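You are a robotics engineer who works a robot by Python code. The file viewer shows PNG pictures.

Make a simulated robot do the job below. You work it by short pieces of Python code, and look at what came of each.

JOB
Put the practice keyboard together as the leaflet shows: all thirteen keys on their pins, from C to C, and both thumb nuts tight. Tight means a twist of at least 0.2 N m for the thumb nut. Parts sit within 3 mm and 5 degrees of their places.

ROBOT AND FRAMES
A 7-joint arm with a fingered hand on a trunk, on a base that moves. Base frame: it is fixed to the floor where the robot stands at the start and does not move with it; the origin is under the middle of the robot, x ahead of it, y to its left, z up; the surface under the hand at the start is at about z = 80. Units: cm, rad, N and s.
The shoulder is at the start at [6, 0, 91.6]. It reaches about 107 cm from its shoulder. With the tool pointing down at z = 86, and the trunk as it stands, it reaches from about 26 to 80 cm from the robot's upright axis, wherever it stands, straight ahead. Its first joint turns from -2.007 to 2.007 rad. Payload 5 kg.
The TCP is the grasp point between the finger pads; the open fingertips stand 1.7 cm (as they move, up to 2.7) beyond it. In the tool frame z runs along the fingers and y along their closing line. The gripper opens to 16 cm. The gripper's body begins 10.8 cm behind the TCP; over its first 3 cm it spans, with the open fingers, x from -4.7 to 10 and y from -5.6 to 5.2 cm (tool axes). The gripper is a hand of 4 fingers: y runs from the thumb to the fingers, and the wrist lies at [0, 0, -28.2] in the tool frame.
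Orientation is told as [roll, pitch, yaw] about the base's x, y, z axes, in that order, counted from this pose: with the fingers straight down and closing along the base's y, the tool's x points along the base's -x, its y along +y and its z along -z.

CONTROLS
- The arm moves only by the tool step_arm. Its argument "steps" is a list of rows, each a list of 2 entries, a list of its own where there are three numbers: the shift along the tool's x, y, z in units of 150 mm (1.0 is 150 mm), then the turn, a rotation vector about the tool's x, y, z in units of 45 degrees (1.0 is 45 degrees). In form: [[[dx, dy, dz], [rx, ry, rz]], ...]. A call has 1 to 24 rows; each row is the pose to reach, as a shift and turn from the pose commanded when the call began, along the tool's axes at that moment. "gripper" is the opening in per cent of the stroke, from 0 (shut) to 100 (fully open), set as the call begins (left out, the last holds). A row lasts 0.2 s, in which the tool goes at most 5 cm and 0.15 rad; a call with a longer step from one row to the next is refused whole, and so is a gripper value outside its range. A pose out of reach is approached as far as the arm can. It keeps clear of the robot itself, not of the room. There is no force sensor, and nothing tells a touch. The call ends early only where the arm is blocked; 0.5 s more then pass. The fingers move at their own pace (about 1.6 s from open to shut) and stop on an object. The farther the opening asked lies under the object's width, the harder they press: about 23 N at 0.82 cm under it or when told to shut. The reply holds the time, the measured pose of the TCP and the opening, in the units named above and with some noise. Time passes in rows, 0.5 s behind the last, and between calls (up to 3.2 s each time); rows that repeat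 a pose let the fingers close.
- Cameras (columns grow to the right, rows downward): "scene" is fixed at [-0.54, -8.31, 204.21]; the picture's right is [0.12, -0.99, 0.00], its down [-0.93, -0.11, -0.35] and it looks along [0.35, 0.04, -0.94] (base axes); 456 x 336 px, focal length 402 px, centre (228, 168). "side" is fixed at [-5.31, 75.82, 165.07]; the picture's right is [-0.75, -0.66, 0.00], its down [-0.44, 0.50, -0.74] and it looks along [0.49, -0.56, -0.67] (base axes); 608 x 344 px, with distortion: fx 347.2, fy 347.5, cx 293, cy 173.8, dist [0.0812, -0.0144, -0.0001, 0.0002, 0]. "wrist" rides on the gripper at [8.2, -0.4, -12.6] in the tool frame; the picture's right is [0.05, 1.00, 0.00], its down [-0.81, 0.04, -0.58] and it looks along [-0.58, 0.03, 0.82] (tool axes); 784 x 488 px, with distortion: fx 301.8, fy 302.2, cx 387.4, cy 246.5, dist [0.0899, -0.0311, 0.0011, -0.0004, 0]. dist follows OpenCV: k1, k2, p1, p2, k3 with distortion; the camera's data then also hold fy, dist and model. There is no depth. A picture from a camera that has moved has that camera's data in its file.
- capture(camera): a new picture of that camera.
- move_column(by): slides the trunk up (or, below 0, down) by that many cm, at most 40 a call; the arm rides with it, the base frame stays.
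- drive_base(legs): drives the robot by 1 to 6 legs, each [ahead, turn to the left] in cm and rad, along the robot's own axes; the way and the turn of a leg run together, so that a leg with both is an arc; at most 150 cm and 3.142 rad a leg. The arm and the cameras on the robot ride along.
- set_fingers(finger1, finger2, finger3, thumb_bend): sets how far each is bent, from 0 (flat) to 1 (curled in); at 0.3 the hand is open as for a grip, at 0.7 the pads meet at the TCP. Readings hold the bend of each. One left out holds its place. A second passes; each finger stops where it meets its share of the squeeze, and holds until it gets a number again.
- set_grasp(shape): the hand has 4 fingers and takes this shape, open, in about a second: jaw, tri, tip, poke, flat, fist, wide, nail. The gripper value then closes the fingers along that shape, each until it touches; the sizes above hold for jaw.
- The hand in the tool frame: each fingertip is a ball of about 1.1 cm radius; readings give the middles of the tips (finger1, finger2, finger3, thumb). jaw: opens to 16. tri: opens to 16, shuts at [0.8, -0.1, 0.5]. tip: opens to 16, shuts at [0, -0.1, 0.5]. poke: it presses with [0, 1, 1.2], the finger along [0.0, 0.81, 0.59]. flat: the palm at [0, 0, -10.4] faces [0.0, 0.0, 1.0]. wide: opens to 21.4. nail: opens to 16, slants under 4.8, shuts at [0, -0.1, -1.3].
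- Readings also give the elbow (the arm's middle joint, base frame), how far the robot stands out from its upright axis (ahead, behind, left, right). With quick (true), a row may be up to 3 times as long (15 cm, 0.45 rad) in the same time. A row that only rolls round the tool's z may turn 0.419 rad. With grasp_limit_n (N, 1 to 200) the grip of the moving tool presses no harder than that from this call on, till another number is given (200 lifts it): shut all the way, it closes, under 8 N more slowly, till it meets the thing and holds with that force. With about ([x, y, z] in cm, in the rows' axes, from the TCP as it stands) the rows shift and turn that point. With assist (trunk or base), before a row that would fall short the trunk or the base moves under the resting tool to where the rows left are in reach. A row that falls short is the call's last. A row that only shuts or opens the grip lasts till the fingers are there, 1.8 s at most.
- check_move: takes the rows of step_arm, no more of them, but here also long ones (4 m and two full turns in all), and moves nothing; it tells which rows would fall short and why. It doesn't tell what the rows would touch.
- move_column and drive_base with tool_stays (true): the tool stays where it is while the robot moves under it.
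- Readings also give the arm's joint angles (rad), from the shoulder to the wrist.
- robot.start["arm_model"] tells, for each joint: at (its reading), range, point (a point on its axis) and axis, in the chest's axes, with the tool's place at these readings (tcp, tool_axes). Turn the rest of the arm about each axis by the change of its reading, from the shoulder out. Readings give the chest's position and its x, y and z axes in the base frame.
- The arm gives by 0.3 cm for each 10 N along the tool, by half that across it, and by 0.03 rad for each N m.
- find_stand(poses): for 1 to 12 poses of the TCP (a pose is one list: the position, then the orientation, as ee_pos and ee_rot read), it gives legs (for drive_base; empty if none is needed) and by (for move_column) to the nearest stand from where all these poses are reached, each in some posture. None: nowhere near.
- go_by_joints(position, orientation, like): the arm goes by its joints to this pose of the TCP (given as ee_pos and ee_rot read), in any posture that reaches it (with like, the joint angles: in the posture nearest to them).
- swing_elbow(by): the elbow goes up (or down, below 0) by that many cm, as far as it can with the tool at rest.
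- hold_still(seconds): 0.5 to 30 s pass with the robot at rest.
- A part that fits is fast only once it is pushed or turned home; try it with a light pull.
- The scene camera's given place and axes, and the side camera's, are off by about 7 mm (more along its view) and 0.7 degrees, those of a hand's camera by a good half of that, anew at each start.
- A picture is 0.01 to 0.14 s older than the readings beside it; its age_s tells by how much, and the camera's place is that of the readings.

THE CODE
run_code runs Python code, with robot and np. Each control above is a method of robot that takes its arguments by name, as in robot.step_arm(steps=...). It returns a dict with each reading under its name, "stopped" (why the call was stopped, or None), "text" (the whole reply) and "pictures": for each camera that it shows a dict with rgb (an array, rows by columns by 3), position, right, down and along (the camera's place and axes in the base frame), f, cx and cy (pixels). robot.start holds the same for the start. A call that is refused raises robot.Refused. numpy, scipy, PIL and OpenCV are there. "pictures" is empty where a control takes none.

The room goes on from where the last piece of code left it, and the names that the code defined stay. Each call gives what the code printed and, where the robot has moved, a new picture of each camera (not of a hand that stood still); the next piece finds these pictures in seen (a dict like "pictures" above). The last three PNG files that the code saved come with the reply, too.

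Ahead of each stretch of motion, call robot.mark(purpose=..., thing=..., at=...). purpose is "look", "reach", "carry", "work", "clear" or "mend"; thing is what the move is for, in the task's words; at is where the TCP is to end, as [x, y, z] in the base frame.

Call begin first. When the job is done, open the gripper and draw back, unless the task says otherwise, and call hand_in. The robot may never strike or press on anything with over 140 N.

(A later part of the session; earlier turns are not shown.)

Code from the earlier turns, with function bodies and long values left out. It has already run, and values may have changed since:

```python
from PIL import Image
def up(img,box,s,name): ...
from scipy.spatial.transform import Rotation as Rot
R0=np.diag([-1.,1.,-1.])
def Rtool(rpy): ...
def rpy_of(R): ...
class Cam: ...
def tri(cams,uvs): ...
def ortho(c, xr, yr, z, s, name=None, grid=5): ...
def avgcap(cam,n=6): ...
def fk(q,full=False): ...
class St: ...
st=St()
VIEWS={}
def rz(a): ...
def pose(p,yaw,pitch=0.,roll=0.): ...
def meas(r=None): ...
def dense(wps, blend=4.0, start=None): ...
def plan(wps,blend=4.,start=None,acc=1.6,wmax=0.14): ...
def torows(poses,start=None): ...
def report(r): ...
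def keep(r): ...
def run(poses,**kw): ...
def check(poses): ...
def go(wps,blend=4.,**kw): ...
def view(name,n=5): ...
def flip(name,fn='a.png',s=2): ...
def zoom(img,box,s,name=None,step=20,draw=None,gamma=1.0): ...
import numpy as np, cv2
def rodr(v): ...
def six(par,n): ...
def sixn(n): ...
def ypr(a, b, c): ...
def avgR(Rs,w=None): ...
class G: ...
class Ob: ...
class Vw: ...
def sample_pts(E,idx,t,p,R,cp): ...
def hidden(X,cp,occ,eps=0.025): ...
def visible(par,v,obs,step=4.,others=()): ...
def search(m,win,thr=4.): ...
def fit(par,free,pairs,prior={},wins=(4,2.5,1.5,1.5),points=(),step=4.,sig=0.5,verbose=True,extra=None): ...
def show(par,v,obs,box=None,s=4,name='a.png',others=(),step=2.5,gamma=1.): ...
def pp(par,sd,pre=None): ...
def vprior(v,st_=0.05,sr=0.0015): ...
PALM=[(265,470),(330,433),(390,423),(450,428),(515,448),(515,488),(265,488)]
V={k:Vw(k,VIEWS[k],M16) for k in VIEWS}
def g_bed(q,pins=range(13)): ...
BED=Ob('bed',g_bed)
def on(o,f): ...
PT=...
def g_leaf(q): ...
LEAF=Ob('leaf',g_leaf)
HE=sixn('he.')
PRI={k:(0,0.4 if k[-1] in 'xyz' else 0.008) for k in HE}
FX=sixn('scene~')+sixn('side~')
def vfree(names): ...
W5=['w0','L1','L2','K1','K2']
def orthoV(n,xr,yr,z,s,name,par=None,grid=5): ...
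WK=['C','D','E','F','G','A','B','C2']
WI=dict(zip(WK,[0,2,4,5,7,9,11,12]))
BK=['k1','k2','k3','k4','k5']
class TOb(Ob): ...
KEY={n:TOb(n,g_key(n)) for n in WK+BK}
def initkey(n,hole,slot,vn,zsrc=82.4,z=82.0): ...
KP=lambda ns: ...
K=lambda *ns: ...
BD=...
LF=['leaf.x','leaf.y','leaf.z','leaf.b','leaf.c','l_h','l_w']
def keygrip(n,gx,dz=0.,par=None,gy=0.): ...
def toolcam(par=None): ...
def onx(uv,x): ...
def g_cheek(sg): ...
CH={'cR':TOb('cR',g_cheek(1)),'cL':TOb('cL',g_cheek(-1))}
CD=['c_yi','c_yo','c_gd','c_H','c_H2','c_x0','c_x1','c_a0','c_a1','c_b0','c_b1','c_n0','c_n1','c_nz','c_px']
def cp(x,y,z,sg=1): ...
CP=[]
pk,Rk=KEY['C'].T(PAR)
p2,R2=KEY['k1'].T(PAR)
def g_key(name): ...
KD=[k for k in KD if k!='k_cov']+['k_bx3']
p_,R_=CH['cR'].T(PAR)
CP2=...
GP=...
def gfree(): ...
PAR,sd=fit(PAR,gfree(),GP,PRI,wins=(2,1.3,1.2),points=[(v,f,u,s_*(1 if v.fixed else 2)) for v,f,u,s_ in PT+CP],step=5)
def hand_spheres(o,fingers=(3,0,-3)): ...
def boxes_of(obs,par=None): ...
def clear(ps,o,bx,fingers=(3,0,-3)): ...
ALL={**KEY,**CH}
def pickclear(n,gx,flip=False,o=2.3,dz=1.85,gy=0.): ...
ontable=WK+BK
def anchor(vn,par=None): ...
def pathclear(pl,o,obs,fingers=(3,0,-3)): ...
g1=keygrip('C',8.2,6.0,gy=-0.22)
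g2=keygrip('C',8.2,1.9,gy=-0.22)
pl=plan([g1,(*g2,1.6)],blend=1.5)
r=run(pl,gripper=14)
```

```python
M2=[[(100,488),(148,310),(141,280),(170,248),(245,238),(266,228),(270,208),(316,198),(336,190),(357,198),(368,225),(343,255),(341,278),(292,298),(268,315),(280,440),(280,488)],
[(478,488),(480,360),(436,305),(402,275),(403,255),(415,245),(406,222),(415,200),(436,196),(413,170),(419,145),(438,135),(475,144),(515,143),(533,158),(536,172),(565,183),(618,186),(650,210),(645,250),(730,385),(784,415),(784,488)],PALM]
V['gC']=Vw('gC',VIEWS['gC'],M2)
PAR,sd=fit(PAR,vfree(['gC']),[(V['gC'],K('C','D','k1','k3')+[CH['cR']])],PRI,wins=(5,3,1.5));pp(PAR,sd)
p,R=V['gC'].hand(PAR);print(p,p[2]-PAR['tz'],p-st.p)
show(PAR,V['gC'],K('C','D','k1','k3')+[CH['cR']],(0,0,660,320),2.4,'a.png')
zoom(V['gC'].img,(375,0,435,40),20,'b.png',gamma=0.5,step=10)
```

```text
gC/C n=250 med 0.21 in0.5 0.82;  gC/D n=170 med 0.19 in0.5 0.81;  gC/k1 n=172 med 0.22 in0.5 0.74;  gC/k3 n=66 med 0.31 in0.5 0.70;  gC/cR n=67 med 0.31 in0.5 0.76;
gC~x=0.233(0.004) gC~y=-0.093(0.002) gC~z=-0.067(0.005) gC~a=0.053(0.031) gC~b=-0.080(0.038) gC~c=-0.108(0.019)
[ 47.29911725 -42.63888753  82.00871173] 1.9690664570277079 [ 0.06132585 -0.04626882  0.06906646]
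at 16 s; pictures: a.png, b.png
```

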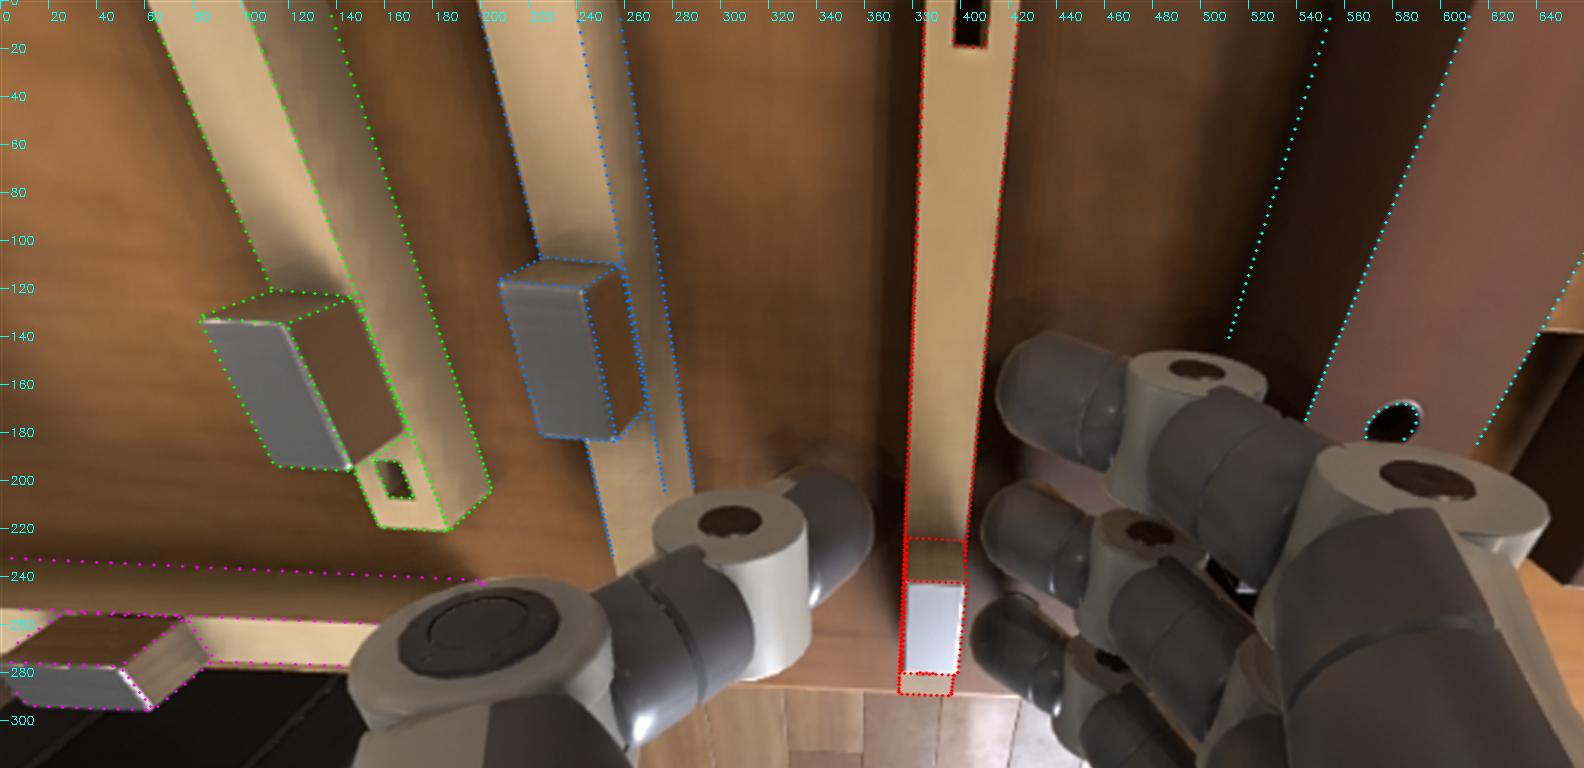

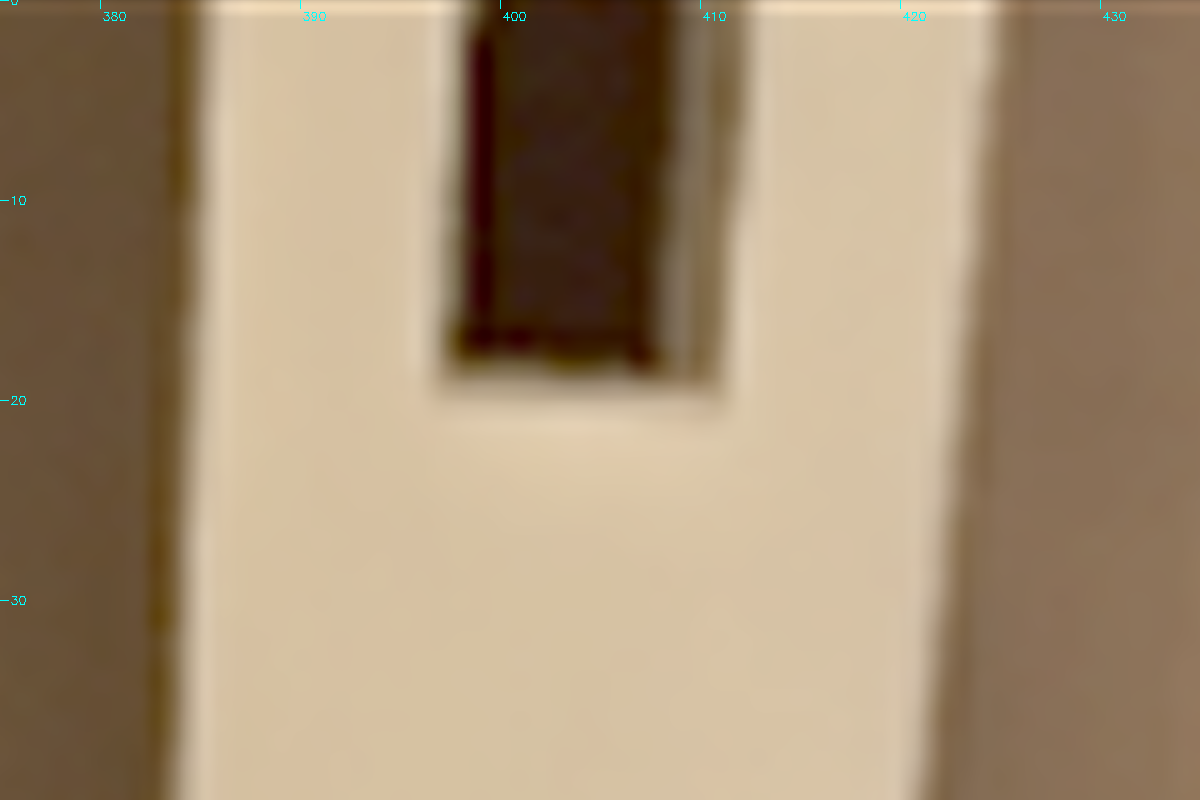

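```python
anchor('gC')
g3=keygrip('C',8.2,1.85,gy=-0.1)
r=run([g3,g3,g3],gripper=0);print(r['fingertips'],r['bend'])
view('hC0',3)
robot.mark(purpose='carry',thing='key C',at=[51.3,50.7,84.9])
r=go([(g3[0]+[0,0,9],g3[1])]);print(r['fingertips'],r['bend'])
view('hC1',4)
Image.fromarray(np.vstack([cv2.resize(VIEWS[k]['rgb'][:330,200:600],None,fx=2.2,fy=2.2,interpolation=cv2.INTER_CUBIC) for k in('hC0','hC1')])).save('a.png')
d=avgcap('side',4);zoom(d['rgb'],(290,40,440,170),9,'b.png')
```

```text
anchor shift [ 0.061 -0.046  0.069] [ 0.1   0.14 -0.22]
t 17.2 pos [46.97, -42.72, 82.01] rpy [   0.29   -0.23 -164.1 ] open 0.65 stop None | err [-0.3  -0.01  0.12] [-0.34  0.14  0.41] q [0.534, 0.524, -0.37, 1.524, -0.178, 1.332, -0.023]
[[3.03, 1.33, 0.64], [-0.03, 1.3, 0.71], [-2.98, 1.17, 0.53], [-0.03, -1.78, 0.56]] [0.68, 0.69, 0.69, 0.67]
t 18.7 pos [47.08, -42.56, 90.8] rpy [   0.63   -0.29 -164.04] open 0.66 stop None | err [-0.19  0.15 -0.09] [-0.68  0.1   0.46] q [0.525, 0.459, -0.389, 1.388, -0.3, 1.578, -0.091]
[[3.03, 1.33, 0.64], [-0.02, 1.29, 0.66], [-2.98, 1.17, 0.53], [-0.06, -1.77, 0.38]] [0.69, 0.69, 0.69, 0.67]
at 19 s; pictures: scene, wrist, side, a.png, b.png
```

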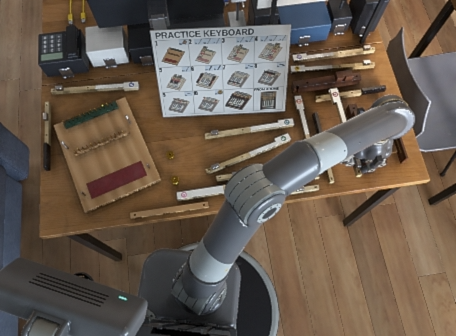

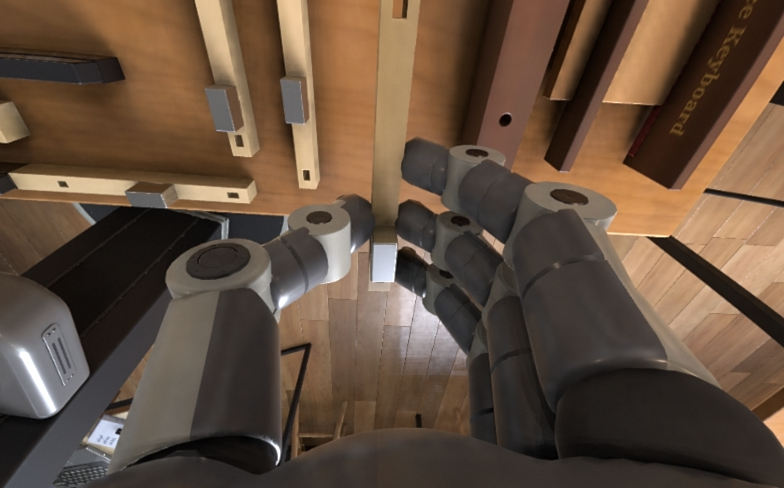

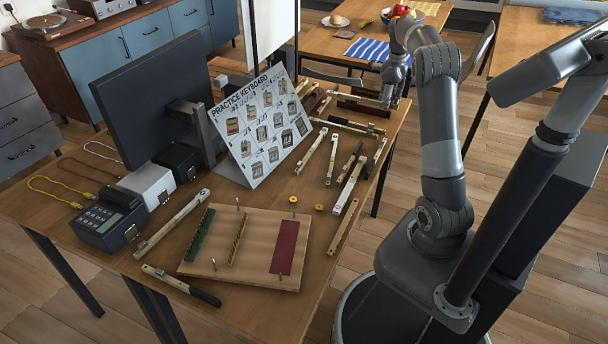

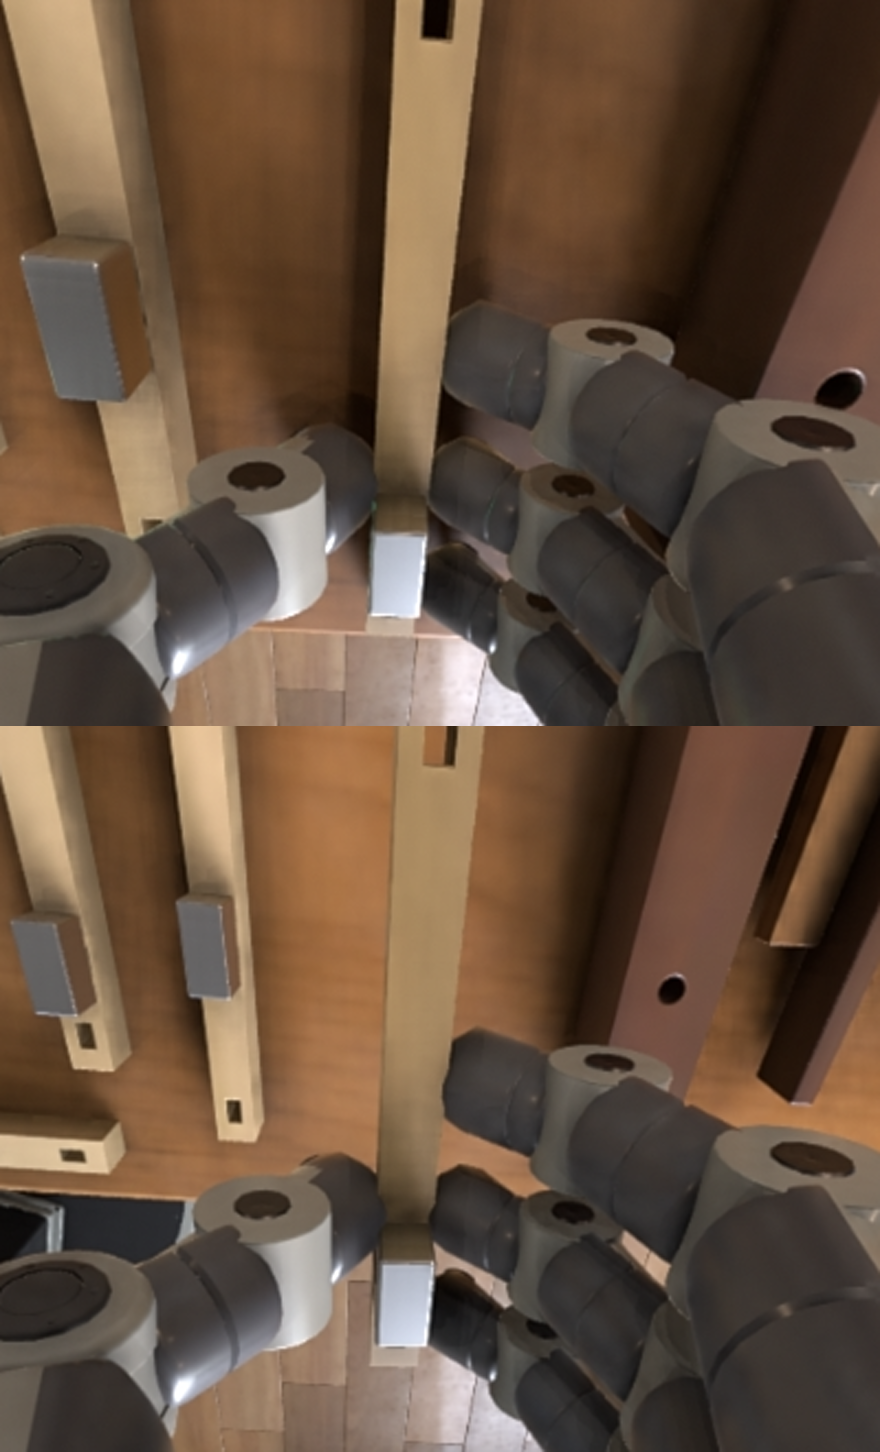

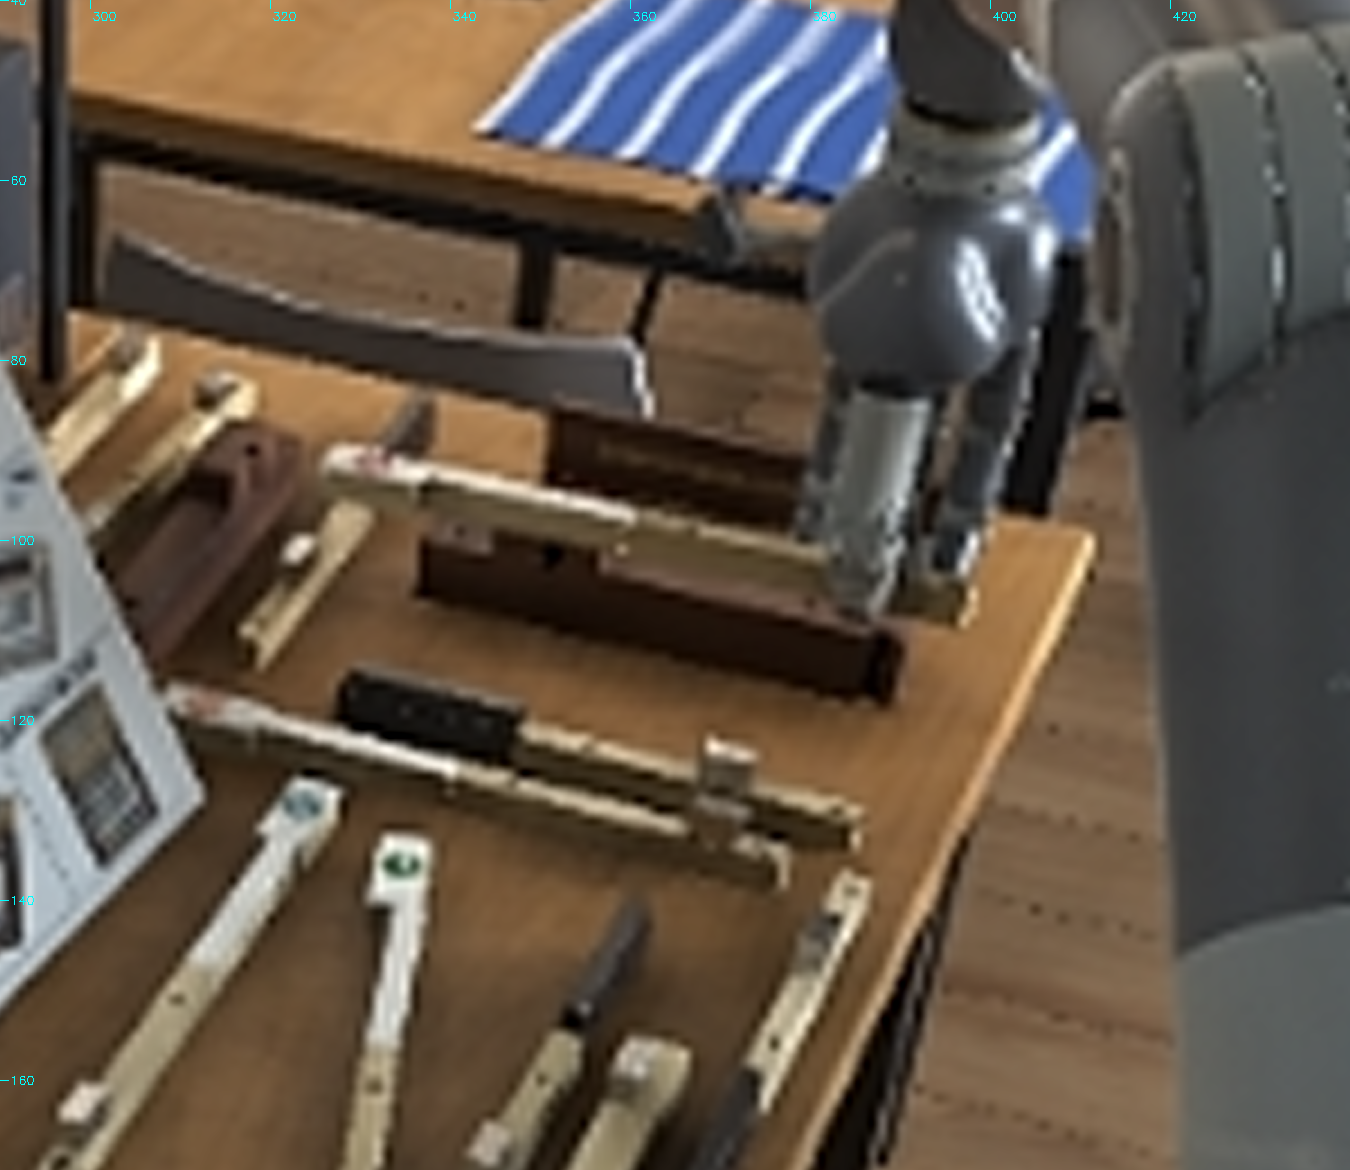

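```python
M1=[[(105,488),(165,305),(161,275),(190,246),(262,236),(283,226),(287,206),(330,196),(350,190),(370,198),(376,212),(376,232),(356,252),(354,275),(305,297),(283,315),(284,440),(284,488)],
[(465,488),(466,360),(420,300),(394,282),(394,250),(396,240),(394,222),(397,200),(420,194),(399,178),(401,145),(420,133),(455,142),(490,142),(508,155),(510,168),(540,180),(590,183),(620,205),(616,245),(730,385),(784,415),(784,488)],PALM]
W5.append('gC');GP.append((V['gC'],K('C','D','k1','k3')+[CH['cR']]))
for n in('hC0','hC1'):V[n]=Vw(n,VIEWS[n],M1)
PAR,sd=fit(PAR,vfree(['hC1']),[(V['hC1'],K('D','k1','k3','k2')+[CH['cR']])],PRI,wins=(6,3,1.5));pp(PAR,sd)
PAR,sd=fit(PAR,vfree(['hC0']),[(V['hC0'],K('D','k1','k3')+[CH['cR']])],PRI,wins=(6,3,1.5));pp(PAR,sd)
W5.append('hC1');GP.append((V['hC1'],K('D','k1','k3','k2')+[CH['cR']]))
def vprior(v,st_=0.1,sr=0.002): return {k:(0,st_ if k[-1] in 'xyz' else sr) for k in sixn(v.name+'~')}
PAR,sd=fit(PAR,gfree(),GP,PRI,wins=(1.5,1.2),points=[(v,f,u,s_*(1 if v.fixed else 2)) for v,f,u,s_ in PT+CP],step=5,verbose=False);pp(PAR,sd,('he','k_','b_','bed','tz','c_','hC','gC','pC'))
for n in ('hC0','hC1'):
    HO=Ob('H',g_key('C'),held=True);q=dict(PAR);q.update({'H.x':-8.2,'H.y':-0.1,'H.z':-1.85,'H.a':0,'H.b':0,'H.c':0})
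    q,sd=fit(q,sixn('H.'),[(V[n],[HO])],{},wins=(4,3,2,1.2,1.0),step=2);pp(q,sd)
show(q,V[n],[HO],(330,0,460,300),4.5,'a.png')
print(V['hC1'].hand(PAR)[0]-st.p,np.degrees(Rot.from_matrix(V['hC1'].hand(PAR)[1]@st.R.T).as_rotvec()))
```

```text
hC1/D n=120 med 0.16 in0.5 0.85;  hC1/k1 n=147 med 0.16 in0.5 0.88;  hC1/k3 n=143 med 0.15 in0.5 0.91;  hC1/k2 n=51 med 0.20 in0.5 0.73;  hC1/cR n=68 med 0.21 in0.5 0.97;
hC1~x=0.217(0.011) hC1~y=-0.078(0.009) hC1~z=0.066(0.010) hC1~a=0.016(0.052) hC1~b=-0.104(0.054) hC1~c=-0.114(0.022)
  hC0/D n=170 med 0.20 in0.5 0.85;  hC0/k1 n=181 med 0.21 in0.5 0.76;  hC0/k3 n=74 med 0.30 in0.5 0.78;  hC0/cR n=69 med 0.14 in0.5 0.90;
hC0~x=0.179(0.006) hC0~y=0.019(0.002) hC0~z=-0.026(0.005) hC0~a=-0.016(0.040) hC0~b=-0.119(0.038) hC0~c=-0.121(0.025)
he.x=-0.323(0.051) he.y=-0.040(0.047) he.z=-0.336(0.165) he.a=-0.112(0.046) he.b=-0.330(0.053) he.c=-0.280(0.084) pC~x=-0.201(0.057) pC~y=0.041(0.057) pC~z=-0.037(0.040) pC~a=-0.038(0.072) pC~b=0.005(0.074) pC~c=0.057(0.056) gC~x=0.087(0.057) gC~y=-0.038(0.057) gC~z=-0.066(0.040) gC~a=0.009(0.061) gC~b=-0.043(0.063) gC~c=-0.041(0.056) hC1~x=0.089(0.057) hC1~y=-0.018(0.057) hC1~z=0.067(0.040) hC1~a=-0.017(0.075) hC1~b=-0.012(0.079) hC1~c=-0.054(0.057) bed.x=43.384(0.079) bed.y=45.884(0.080) bed.z=82.962(0.175) bed.c=31.424(0.081) b_h=1.308(0.032) b_x0=-19.694(0.045) b_x1=13.657(0.025) b_y0=-21.506(0.036) b_y1=4.061(0.019) b_rw=0.324(0.010) b_ry0=-18.065(0.036) b_ry1=0.684(0.014) b_fx0=10.393(0.021) b_fx1=12.884(0.025) b_fz=-0.056(0.037) b_mx0=-16.430(0.300) b_mx1=-10.972(0.029) b_p=1.371(0.003) b_ph=2.367(0.040) b_ph2=2.042(0.035) b_r=0.144(0.004) b_r2=0.180(0.004) b_d=11.674(0.020) b_sx=3.327(0.018) b_sy0=-19.609(0.037) b_sy1=2.231(0.037) b_sh=4.427(0.073) b_sr=0.293(0.010) b_gx=-14.504(0.115) b_gh=2.211(0.184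) k_w=1.282(0.003) k_H=1.759(0.011) k_ww=1.190(0.010) k_hw=2.268(0.008) k_xw=-2.719(0.014) k_xb=12.770(0.023) k_xf=-17.509(0.033) k_xh=-12.504(0.028) k_wx=8.304(0.019) k_wxb=5.302(0.018) k_wl=2.375(0.014) k_wh=1.559(0.009) k_bx1=-3.250(0.300) k_bx0=-12.337(0.035) k_bx2=-12.035(0.067) k_bw=1.025(0.020) k_bh=1.123(0.027) k_hole=0.463(0.007) k_holel=0.567(0.013) k_slot=0.795(0.011) tz=79.980(0.174) k_bx3=-3.336(0.022) c_yi=1.368(0.008) c_yo=1.395(0.009) c_gd=0.793(0.014) c_H=3.774(0.026) c_H2=5.751(0.029) c_x0=-22.497(0.071) c_x1=1.704(0.103) c_a0=-21.765(0.073) c_a1=-20.844(0.073) c_b0=-7.575(0.064) c_b1=-2.046(0.080) c_n0=-5.441(0.064) c_n1=-4.530(0.063) c_nz=3.404(0.066) c_px=-17.577(0.066)
  hC0/H n=389 med 0.13 in0.5 0.84;
H.x=-8.260(0.007) H.y=-0.062(0.005) H.z=-2.000(0.034) H.a=-1.001(0.165) H.b=0.128(0.177) H.c=-1.283(0.029)
  hC1/H n=373 med 0.24 in0.5 0.78;
H.x=-8.215(0.007) H.y=-0.121(0.008) H.z=-2.035(0.036) H.a=-3.967(0.233) H.b=-0.637(0.185) H.c=-0.654(0.036)
[-0.10460821  0.17370521 -0.01423262] [-0.53438075  0.1354788   0.3470541 ]
at 19 s; pictures: a.png
```

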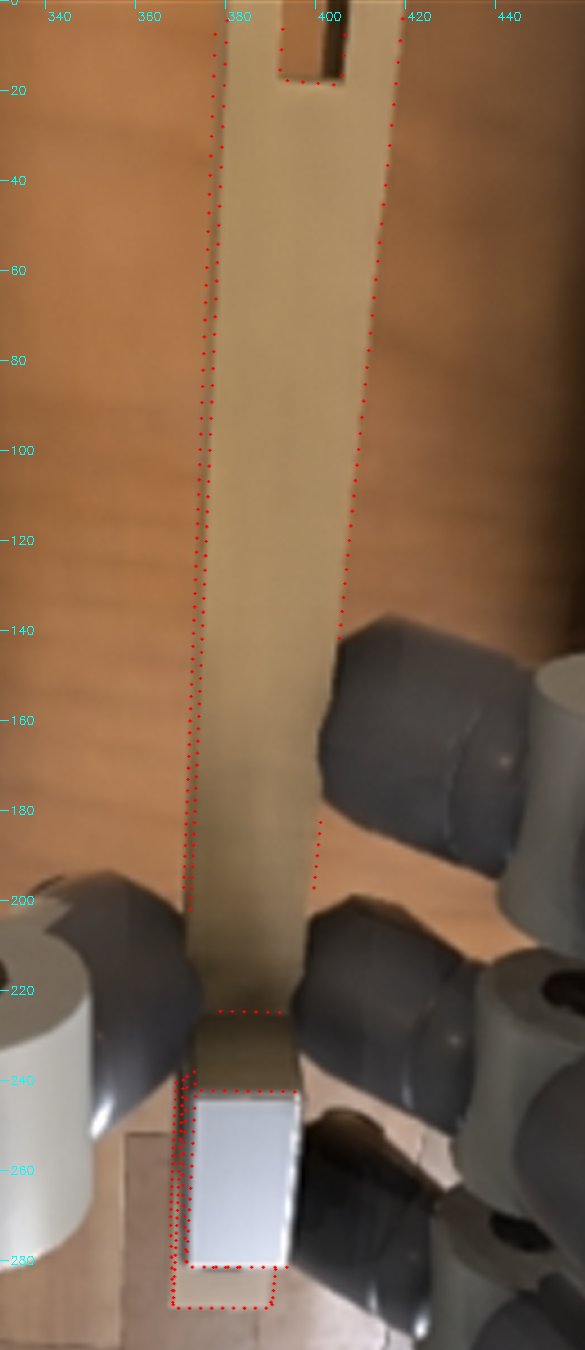

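```python
def inhand(q):
    t,a=six(q,'H.');return t,ypr(*a)
def handfor(pk,Rk,q):
    t,Rh=inhand(q);Rl=Rk@Rh.T;return pk-Rl@t,Rl@R0
def bedpose(x,y,z,yaw=0.,par=None,pitch=0.):
    p,R=BED.T(par or PAR);return p+R@np.array([x,y,z]),R@ypr(0,np.radians(pitch),np.radians(yaw))
def heldpts(ps,q,ob):
    t,Rh=inhand(q);B=ob.geo(q)[1];C=np.array([[b[0+3*i],b[1+3*j],b[2+3*k]] for b in B for i in(0,1) for j in(0,1) for k in(0,1)])
    return (C@Rh.T+t)@(ps[1]@R0).T+ps[0]
def sweep(pl,q,ob):
    pL,RL=LEAF.T(PAR);dl=99;dr=99
    for ps in pl:
        X=heldpts(ps,q,ob);X=np.vstack([X,(X+X[::-1])/2,ps[0]+ps[1]@np.array([10,0,-12.6]),ps[0]+np.array([[5,7,-5],[-5,7,-5],[0,-8,-5],[5,5,1.7],[-5,5,1.7]])@ps[1].T])
        L=(X-pL)@RL;d=np.sqrt(np.maximum(np.maximum(-L[:,0],L[:,0]-30.1),0)**2+np.maximum(abs(L[:,1])-21.1,0)**2+np.maximum(L[:,2],0)**2);dl=min(dl,d.min())
        bx,by,bh=st.last['robot x, y, heading'];dr=min(dr,np.hypot(X[:,0]-bx-6*np.cos(bh),X[:,1]-by-6*np.sin(bh)).min())
    print('held part/hand to leaflet %.1f, to shoulder axis %.1f'%(dl,dr))
HQ=q
anchor('hC1')
hv=handfor(*bedpose(0,0,2.4+0.9),HQ)
y0=-164.5;y1=31.4
wps=[pose([45.5,-25,95],-115),pose([48,15,95],-38),(hv[0]+[0,0,6],hv[1]),(*hv,2.0)]
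pl=plan(wps,blend=6);check(pl);sweep(pl,HQ,HO);print(hv[0],np.degrees(rpy_of(hv[1])))
```

```text
anchor shift [-0.105  0.174 -0.014] [-0.53  0.14  0.35]
30 rows; check: would fall short: row 20, 21, 22, 23, 24 (row 20: joint 6, 7 at its end (1 is at the shoulder); short by 0.3 cm and 0.175 rad; another posture of the arm reaches the last pose; with assist the robot looks for a place from which the rows are in reach)
fingertips at the last pose, as now bent (base frame): [[47.1, 49.7, 88.1], [49.6, 51.3, 88.2], [52.2, 52.8, 88.2], [51.3, 48.7, 88.2]]
held part/hand to leaflet 5.0, to shoulder axis 33.5
[50.36996065 50.24576304 88.21595612] [ 3.974551    0.58996444 32.12058107]
at 19 s; pictures: scene, wrist, side
```

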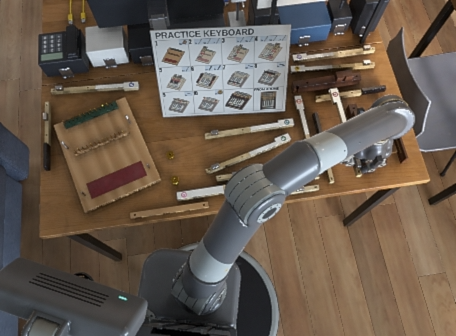

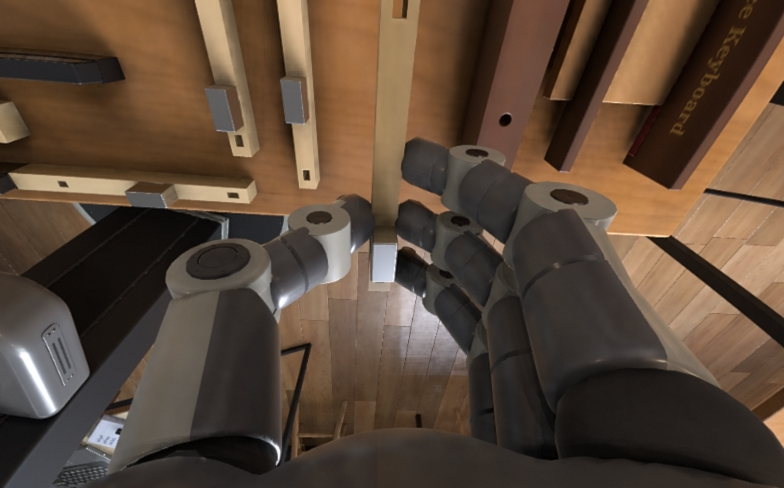

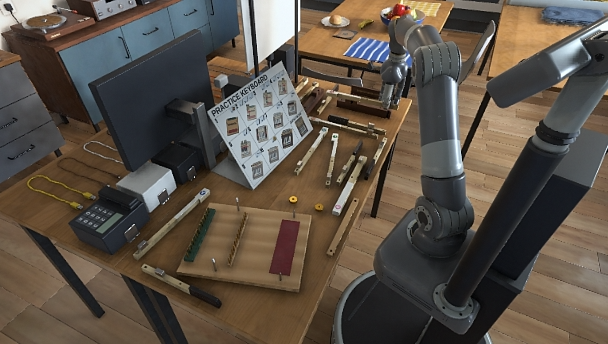

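```python
def torows(poses,start=None):
    p0,Rr=start or (st.p,st.R);rows=[];prev=np.zeros(3)
    for p,R in poses:
        rv=Rot.from_matrix(Rr.T@R).as_rotvec();n=np.linalg.norm(rv)
        if n>1e-6:
            alt=rv*(1-2*np.pi/n)
            if np.linalg.norm(alt-prev)<np.linalg.norm(rv-prev): rv=alt
        prev=rv;rows.append([list(map(float,Rr.T@(p-p0)/15)),list(map(float,rv/(np.pi/4)))])
    return rows
r=check(pl)
if 'every row is in reach' in r['text']:
    r=run(pl)
    view('hC2',5);V['hC2']=Vw('hC2',VIEWS['hC2'],M1)
    zoom(V['hC2'].img,(100,0,700,330),2.6,'a.png')
    d=avgcap('side',4);zoom(d['rgb'],(170,180,320,300),9,'b.png')
```

```text
30 rows; check: every row is in reach
fingertips at the last pose, as now bent (base frame): [[47.1, 49.7, 88.1], [49.6, 51.3, 88.2], [52.2, 52.8, 88.2], [51.3, 48.7, 88.2]]
t 22.3 pos [47.37, 5.29, 95.34] rpy [  0.29  -0.11 -56.67] open 0.67 stop None | err [-0.02 -0.03  0.34] [ 0.06 -0.3  -0.03] q [0.01, -0.035, 0.134, 1.88, -0.445, 1.536, -0.911]
t 25.9 pos [50.3, 50.23, 88.69] rpy [ 4.24  0.11 31.97] open 0.68 stop None | err [-0.07 -0.02  0.47] [ 0.48 -0.26 -0.15] q [-0.543, 0.714, 0.511, 1.072, -0.768, 1.679, -1.653]
at 26 s; pictures: scene, wrist, side, a.png, b.png
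```

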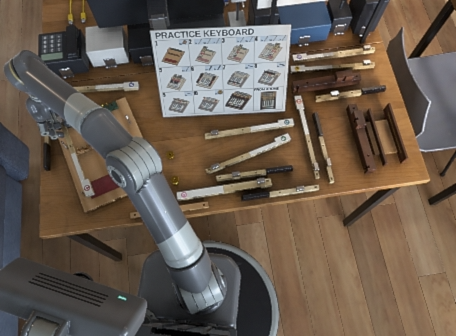

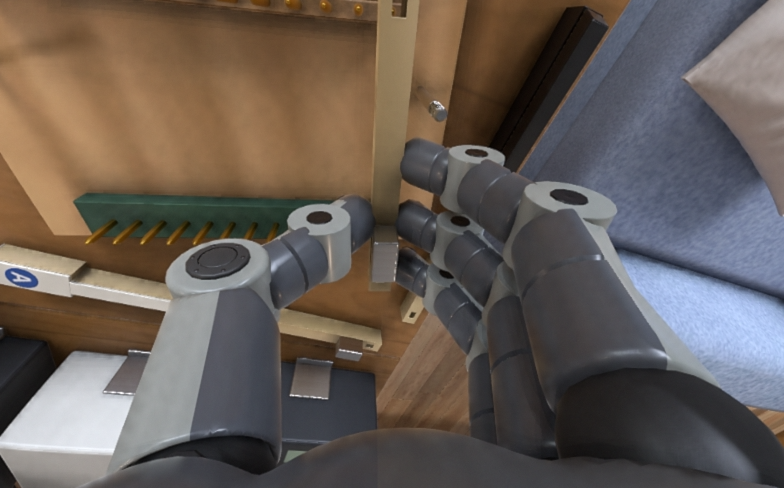

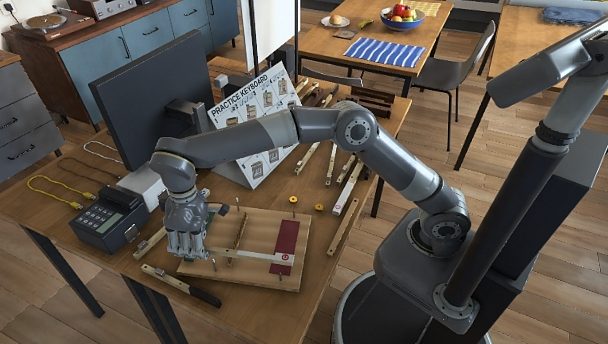

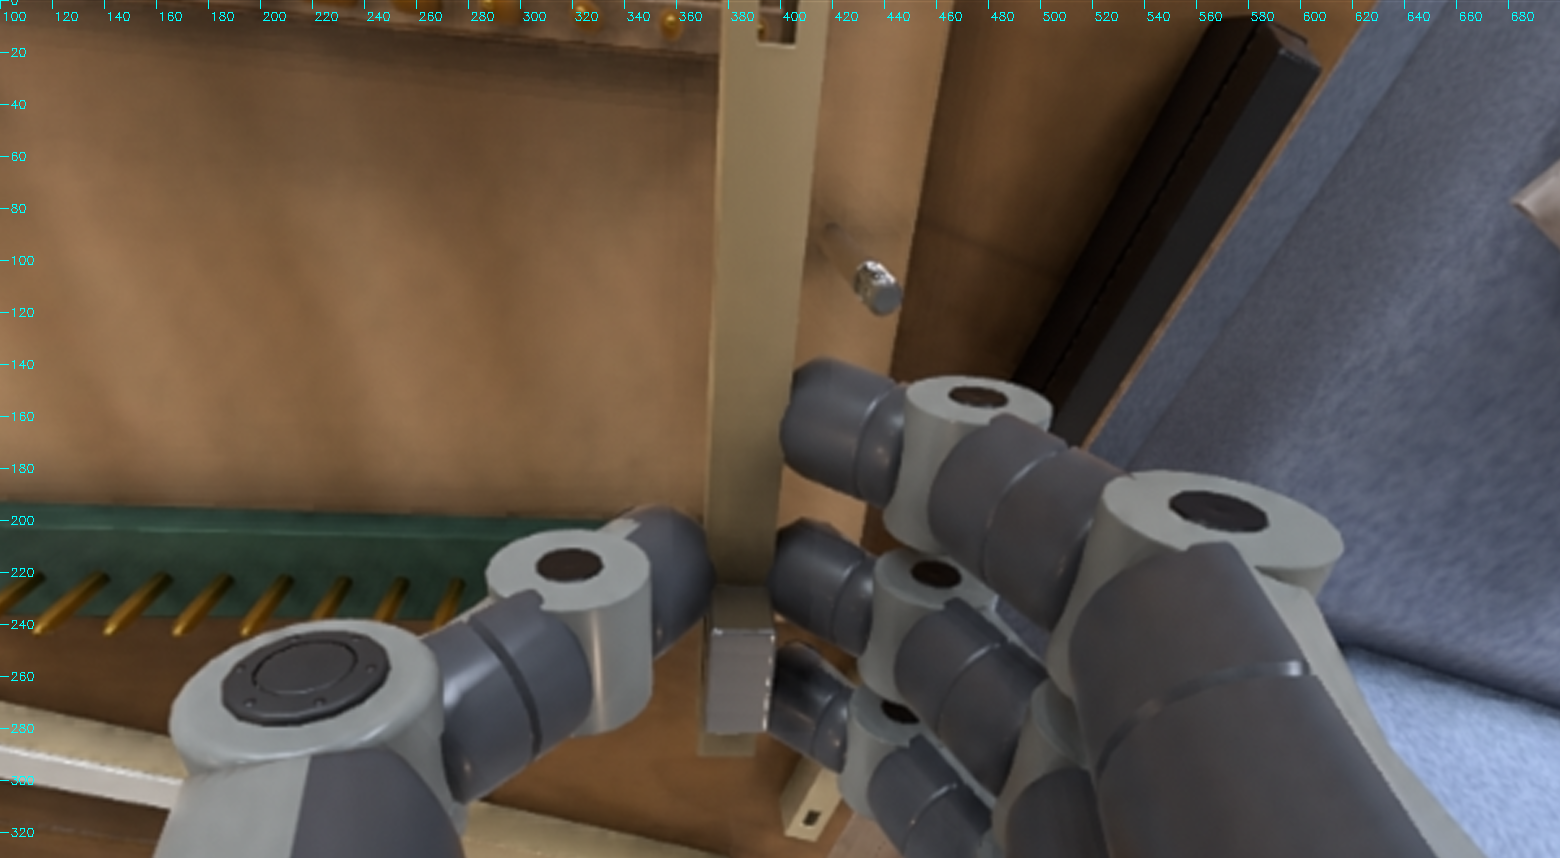

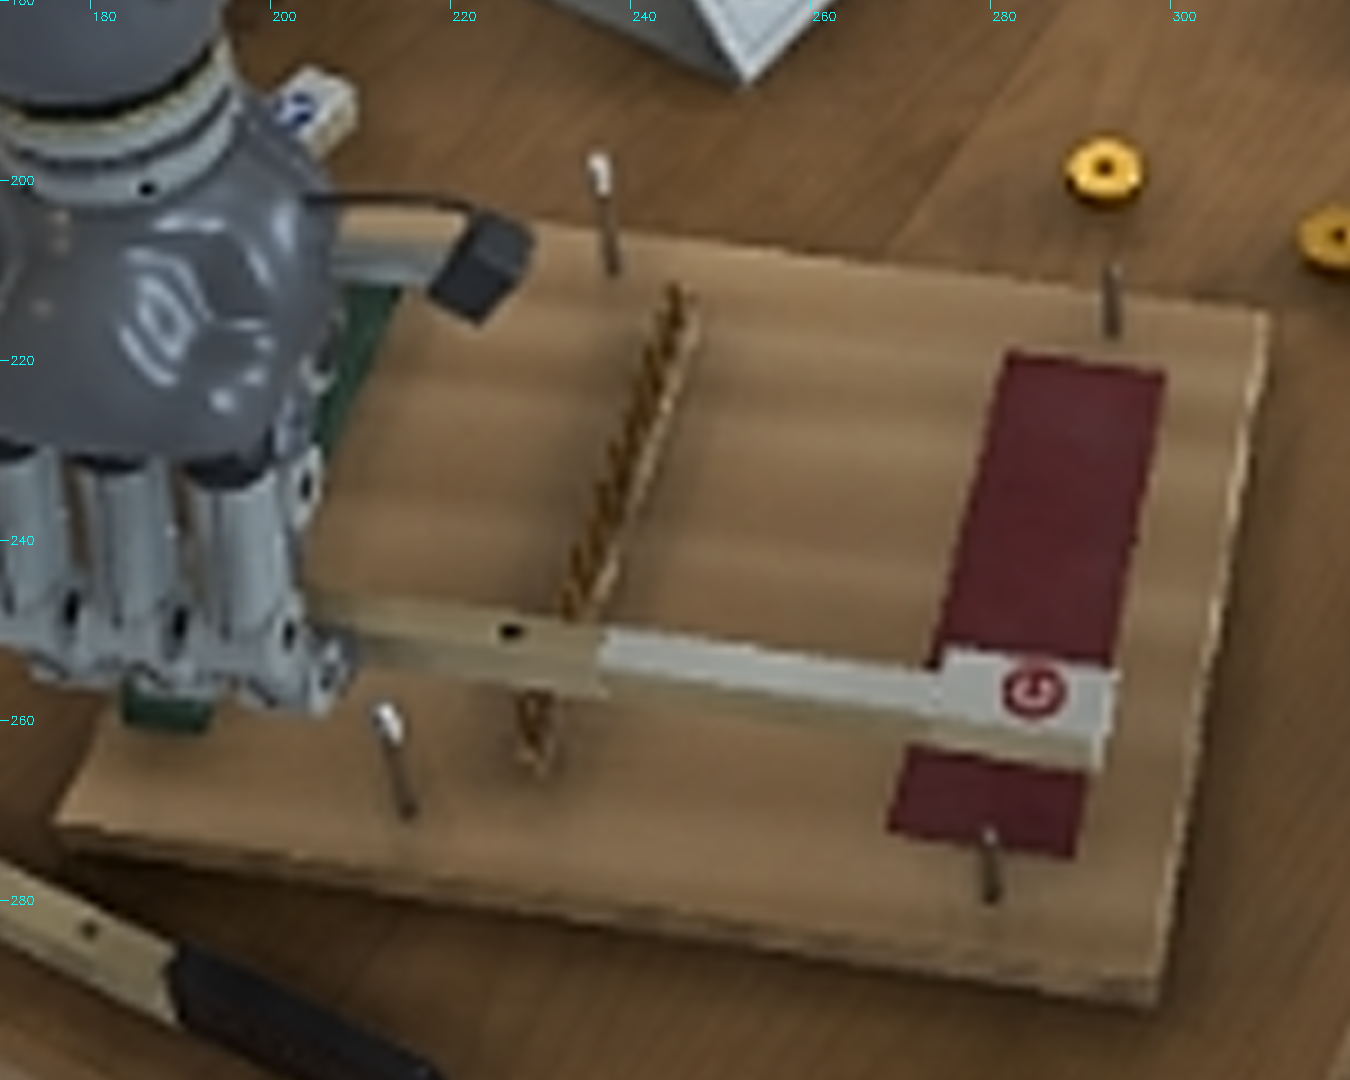

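```python
Rpick=Rtool(np.radians([0,0,-164.5]))
st.R=st.R@Rot.from_rotvec(-Rpick.T@np.radians([-0.23,0.16,0.04])).as_matrix()   # back to the orientation as commanded
st.dR=np.eye(3)
def anchor(vn,par=None):
    p,R=V[vn].hand(par or PAR);st.dR=R@st.R.T;print('anchor shift',np.round(p-st.p,3),'rot bias',np.round(np.degrees(Rot.from_matrix(st.dR).as_rotvec()),2));st.p=p
def cmd(ps): return (ps[0],st.dR.T@ps[1])+tuple(ps[2:])
def relpose(q,vn,HO):
    pk,Rk=HO.T(q,V[vn]);pb,Rb=BED.T(q);t=Rb.T@(pk-pb);R=Rb.T@Rk;a=np.degrees(Rot.from_matrix(R).as_euler('xyz'));return t,R,a
def keyrep(q,vn,HO,i):
    t,R,a=relpose(q,vn,HO);t=t+[0,i*q['b_p'],0]
    print('hole',np.round(t,3),'slot',np.round(t+R@[q['b_d'],0,0]-[q['b_d'],0,0],3),'head',np.round(t+R@[-17.5,0,0]+[17.5,0,0],3),'rpy',np.round(a,2))
v=V['hC2']
PAR,sd=fit(PAR,vfree(['hC2']),[(v,[BED]+K('A','k5'),[HO])] if 0 else [(v,[BED]+K('A','k5'))],PRI,wins=(6,4,2,1.3));pp(PAR,sd)
q=dict(PAR);q.update({k:HQ[k] for k in sixn('H.')})
q,sd=fit(q,sixn('H.')+vfree(['hC2']),[(v,[HO,BED]+K('A','k5'))],PRI,wins=(3,2,1.2,1.0),step=2);pp(q,sd);keyrep(q,'hC2',HO,0)
show(q,v,[HO,BED]+K('A','k5'),(40,0,620,360),2.7,'a.png');show(q,v,[HO,BED],(310,0,460,125),10,'b.png');show(q,v,[HO],(350,200,420,300),12,'c.png')
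```

```text
hC2/bed n=259 med 0.24 in0.5 0.80;  hC2/A n=162 med 0.23 in0.5 0.78;  hC2/k5 n=138 med 0.08 in0.5 0.91;
hC2~x=-0.043(0.008) hC2~y=-0.049(0.006) hC2~z=-0.099(0.009) hC2~a=-0.072(0.026) hC2~b=0.026(0.035) hC2~c=0.032(0.021)
  hC2/H n=345 med 0.14 in0.5 0.85;  hC2/bed n=496 med 0.23 in0.5 0.78;  hC2/A n=323 med 0.24 in0.5 0.78;  hC2/k5 n=277 med 0.08 in0.5 0.94;
H.x=-8.232(0.008) H.y=-0.145(0.007) H.z=-2.114(0.045) H.a=-4.262(0.252) H.b=-1.628(0.260) H.c=-0.665(0.049) hC2~x=-0.040(0.006) hC2~y=-0.049(0.005) hC2~z=-0.098(0.007) hC2~a=-0.078(0.020) hC2~b=0.043(0.027) hC2~c=0.037(0.017)
hole [-0.067 -0.005  3.554] slot [-0.071 -0.068  3.835] head [-0.062  0.09   3.132] rpy [-0.07 -1.38 -0.31]
at 26 s; pictures: a.png, b.png, c.png
```

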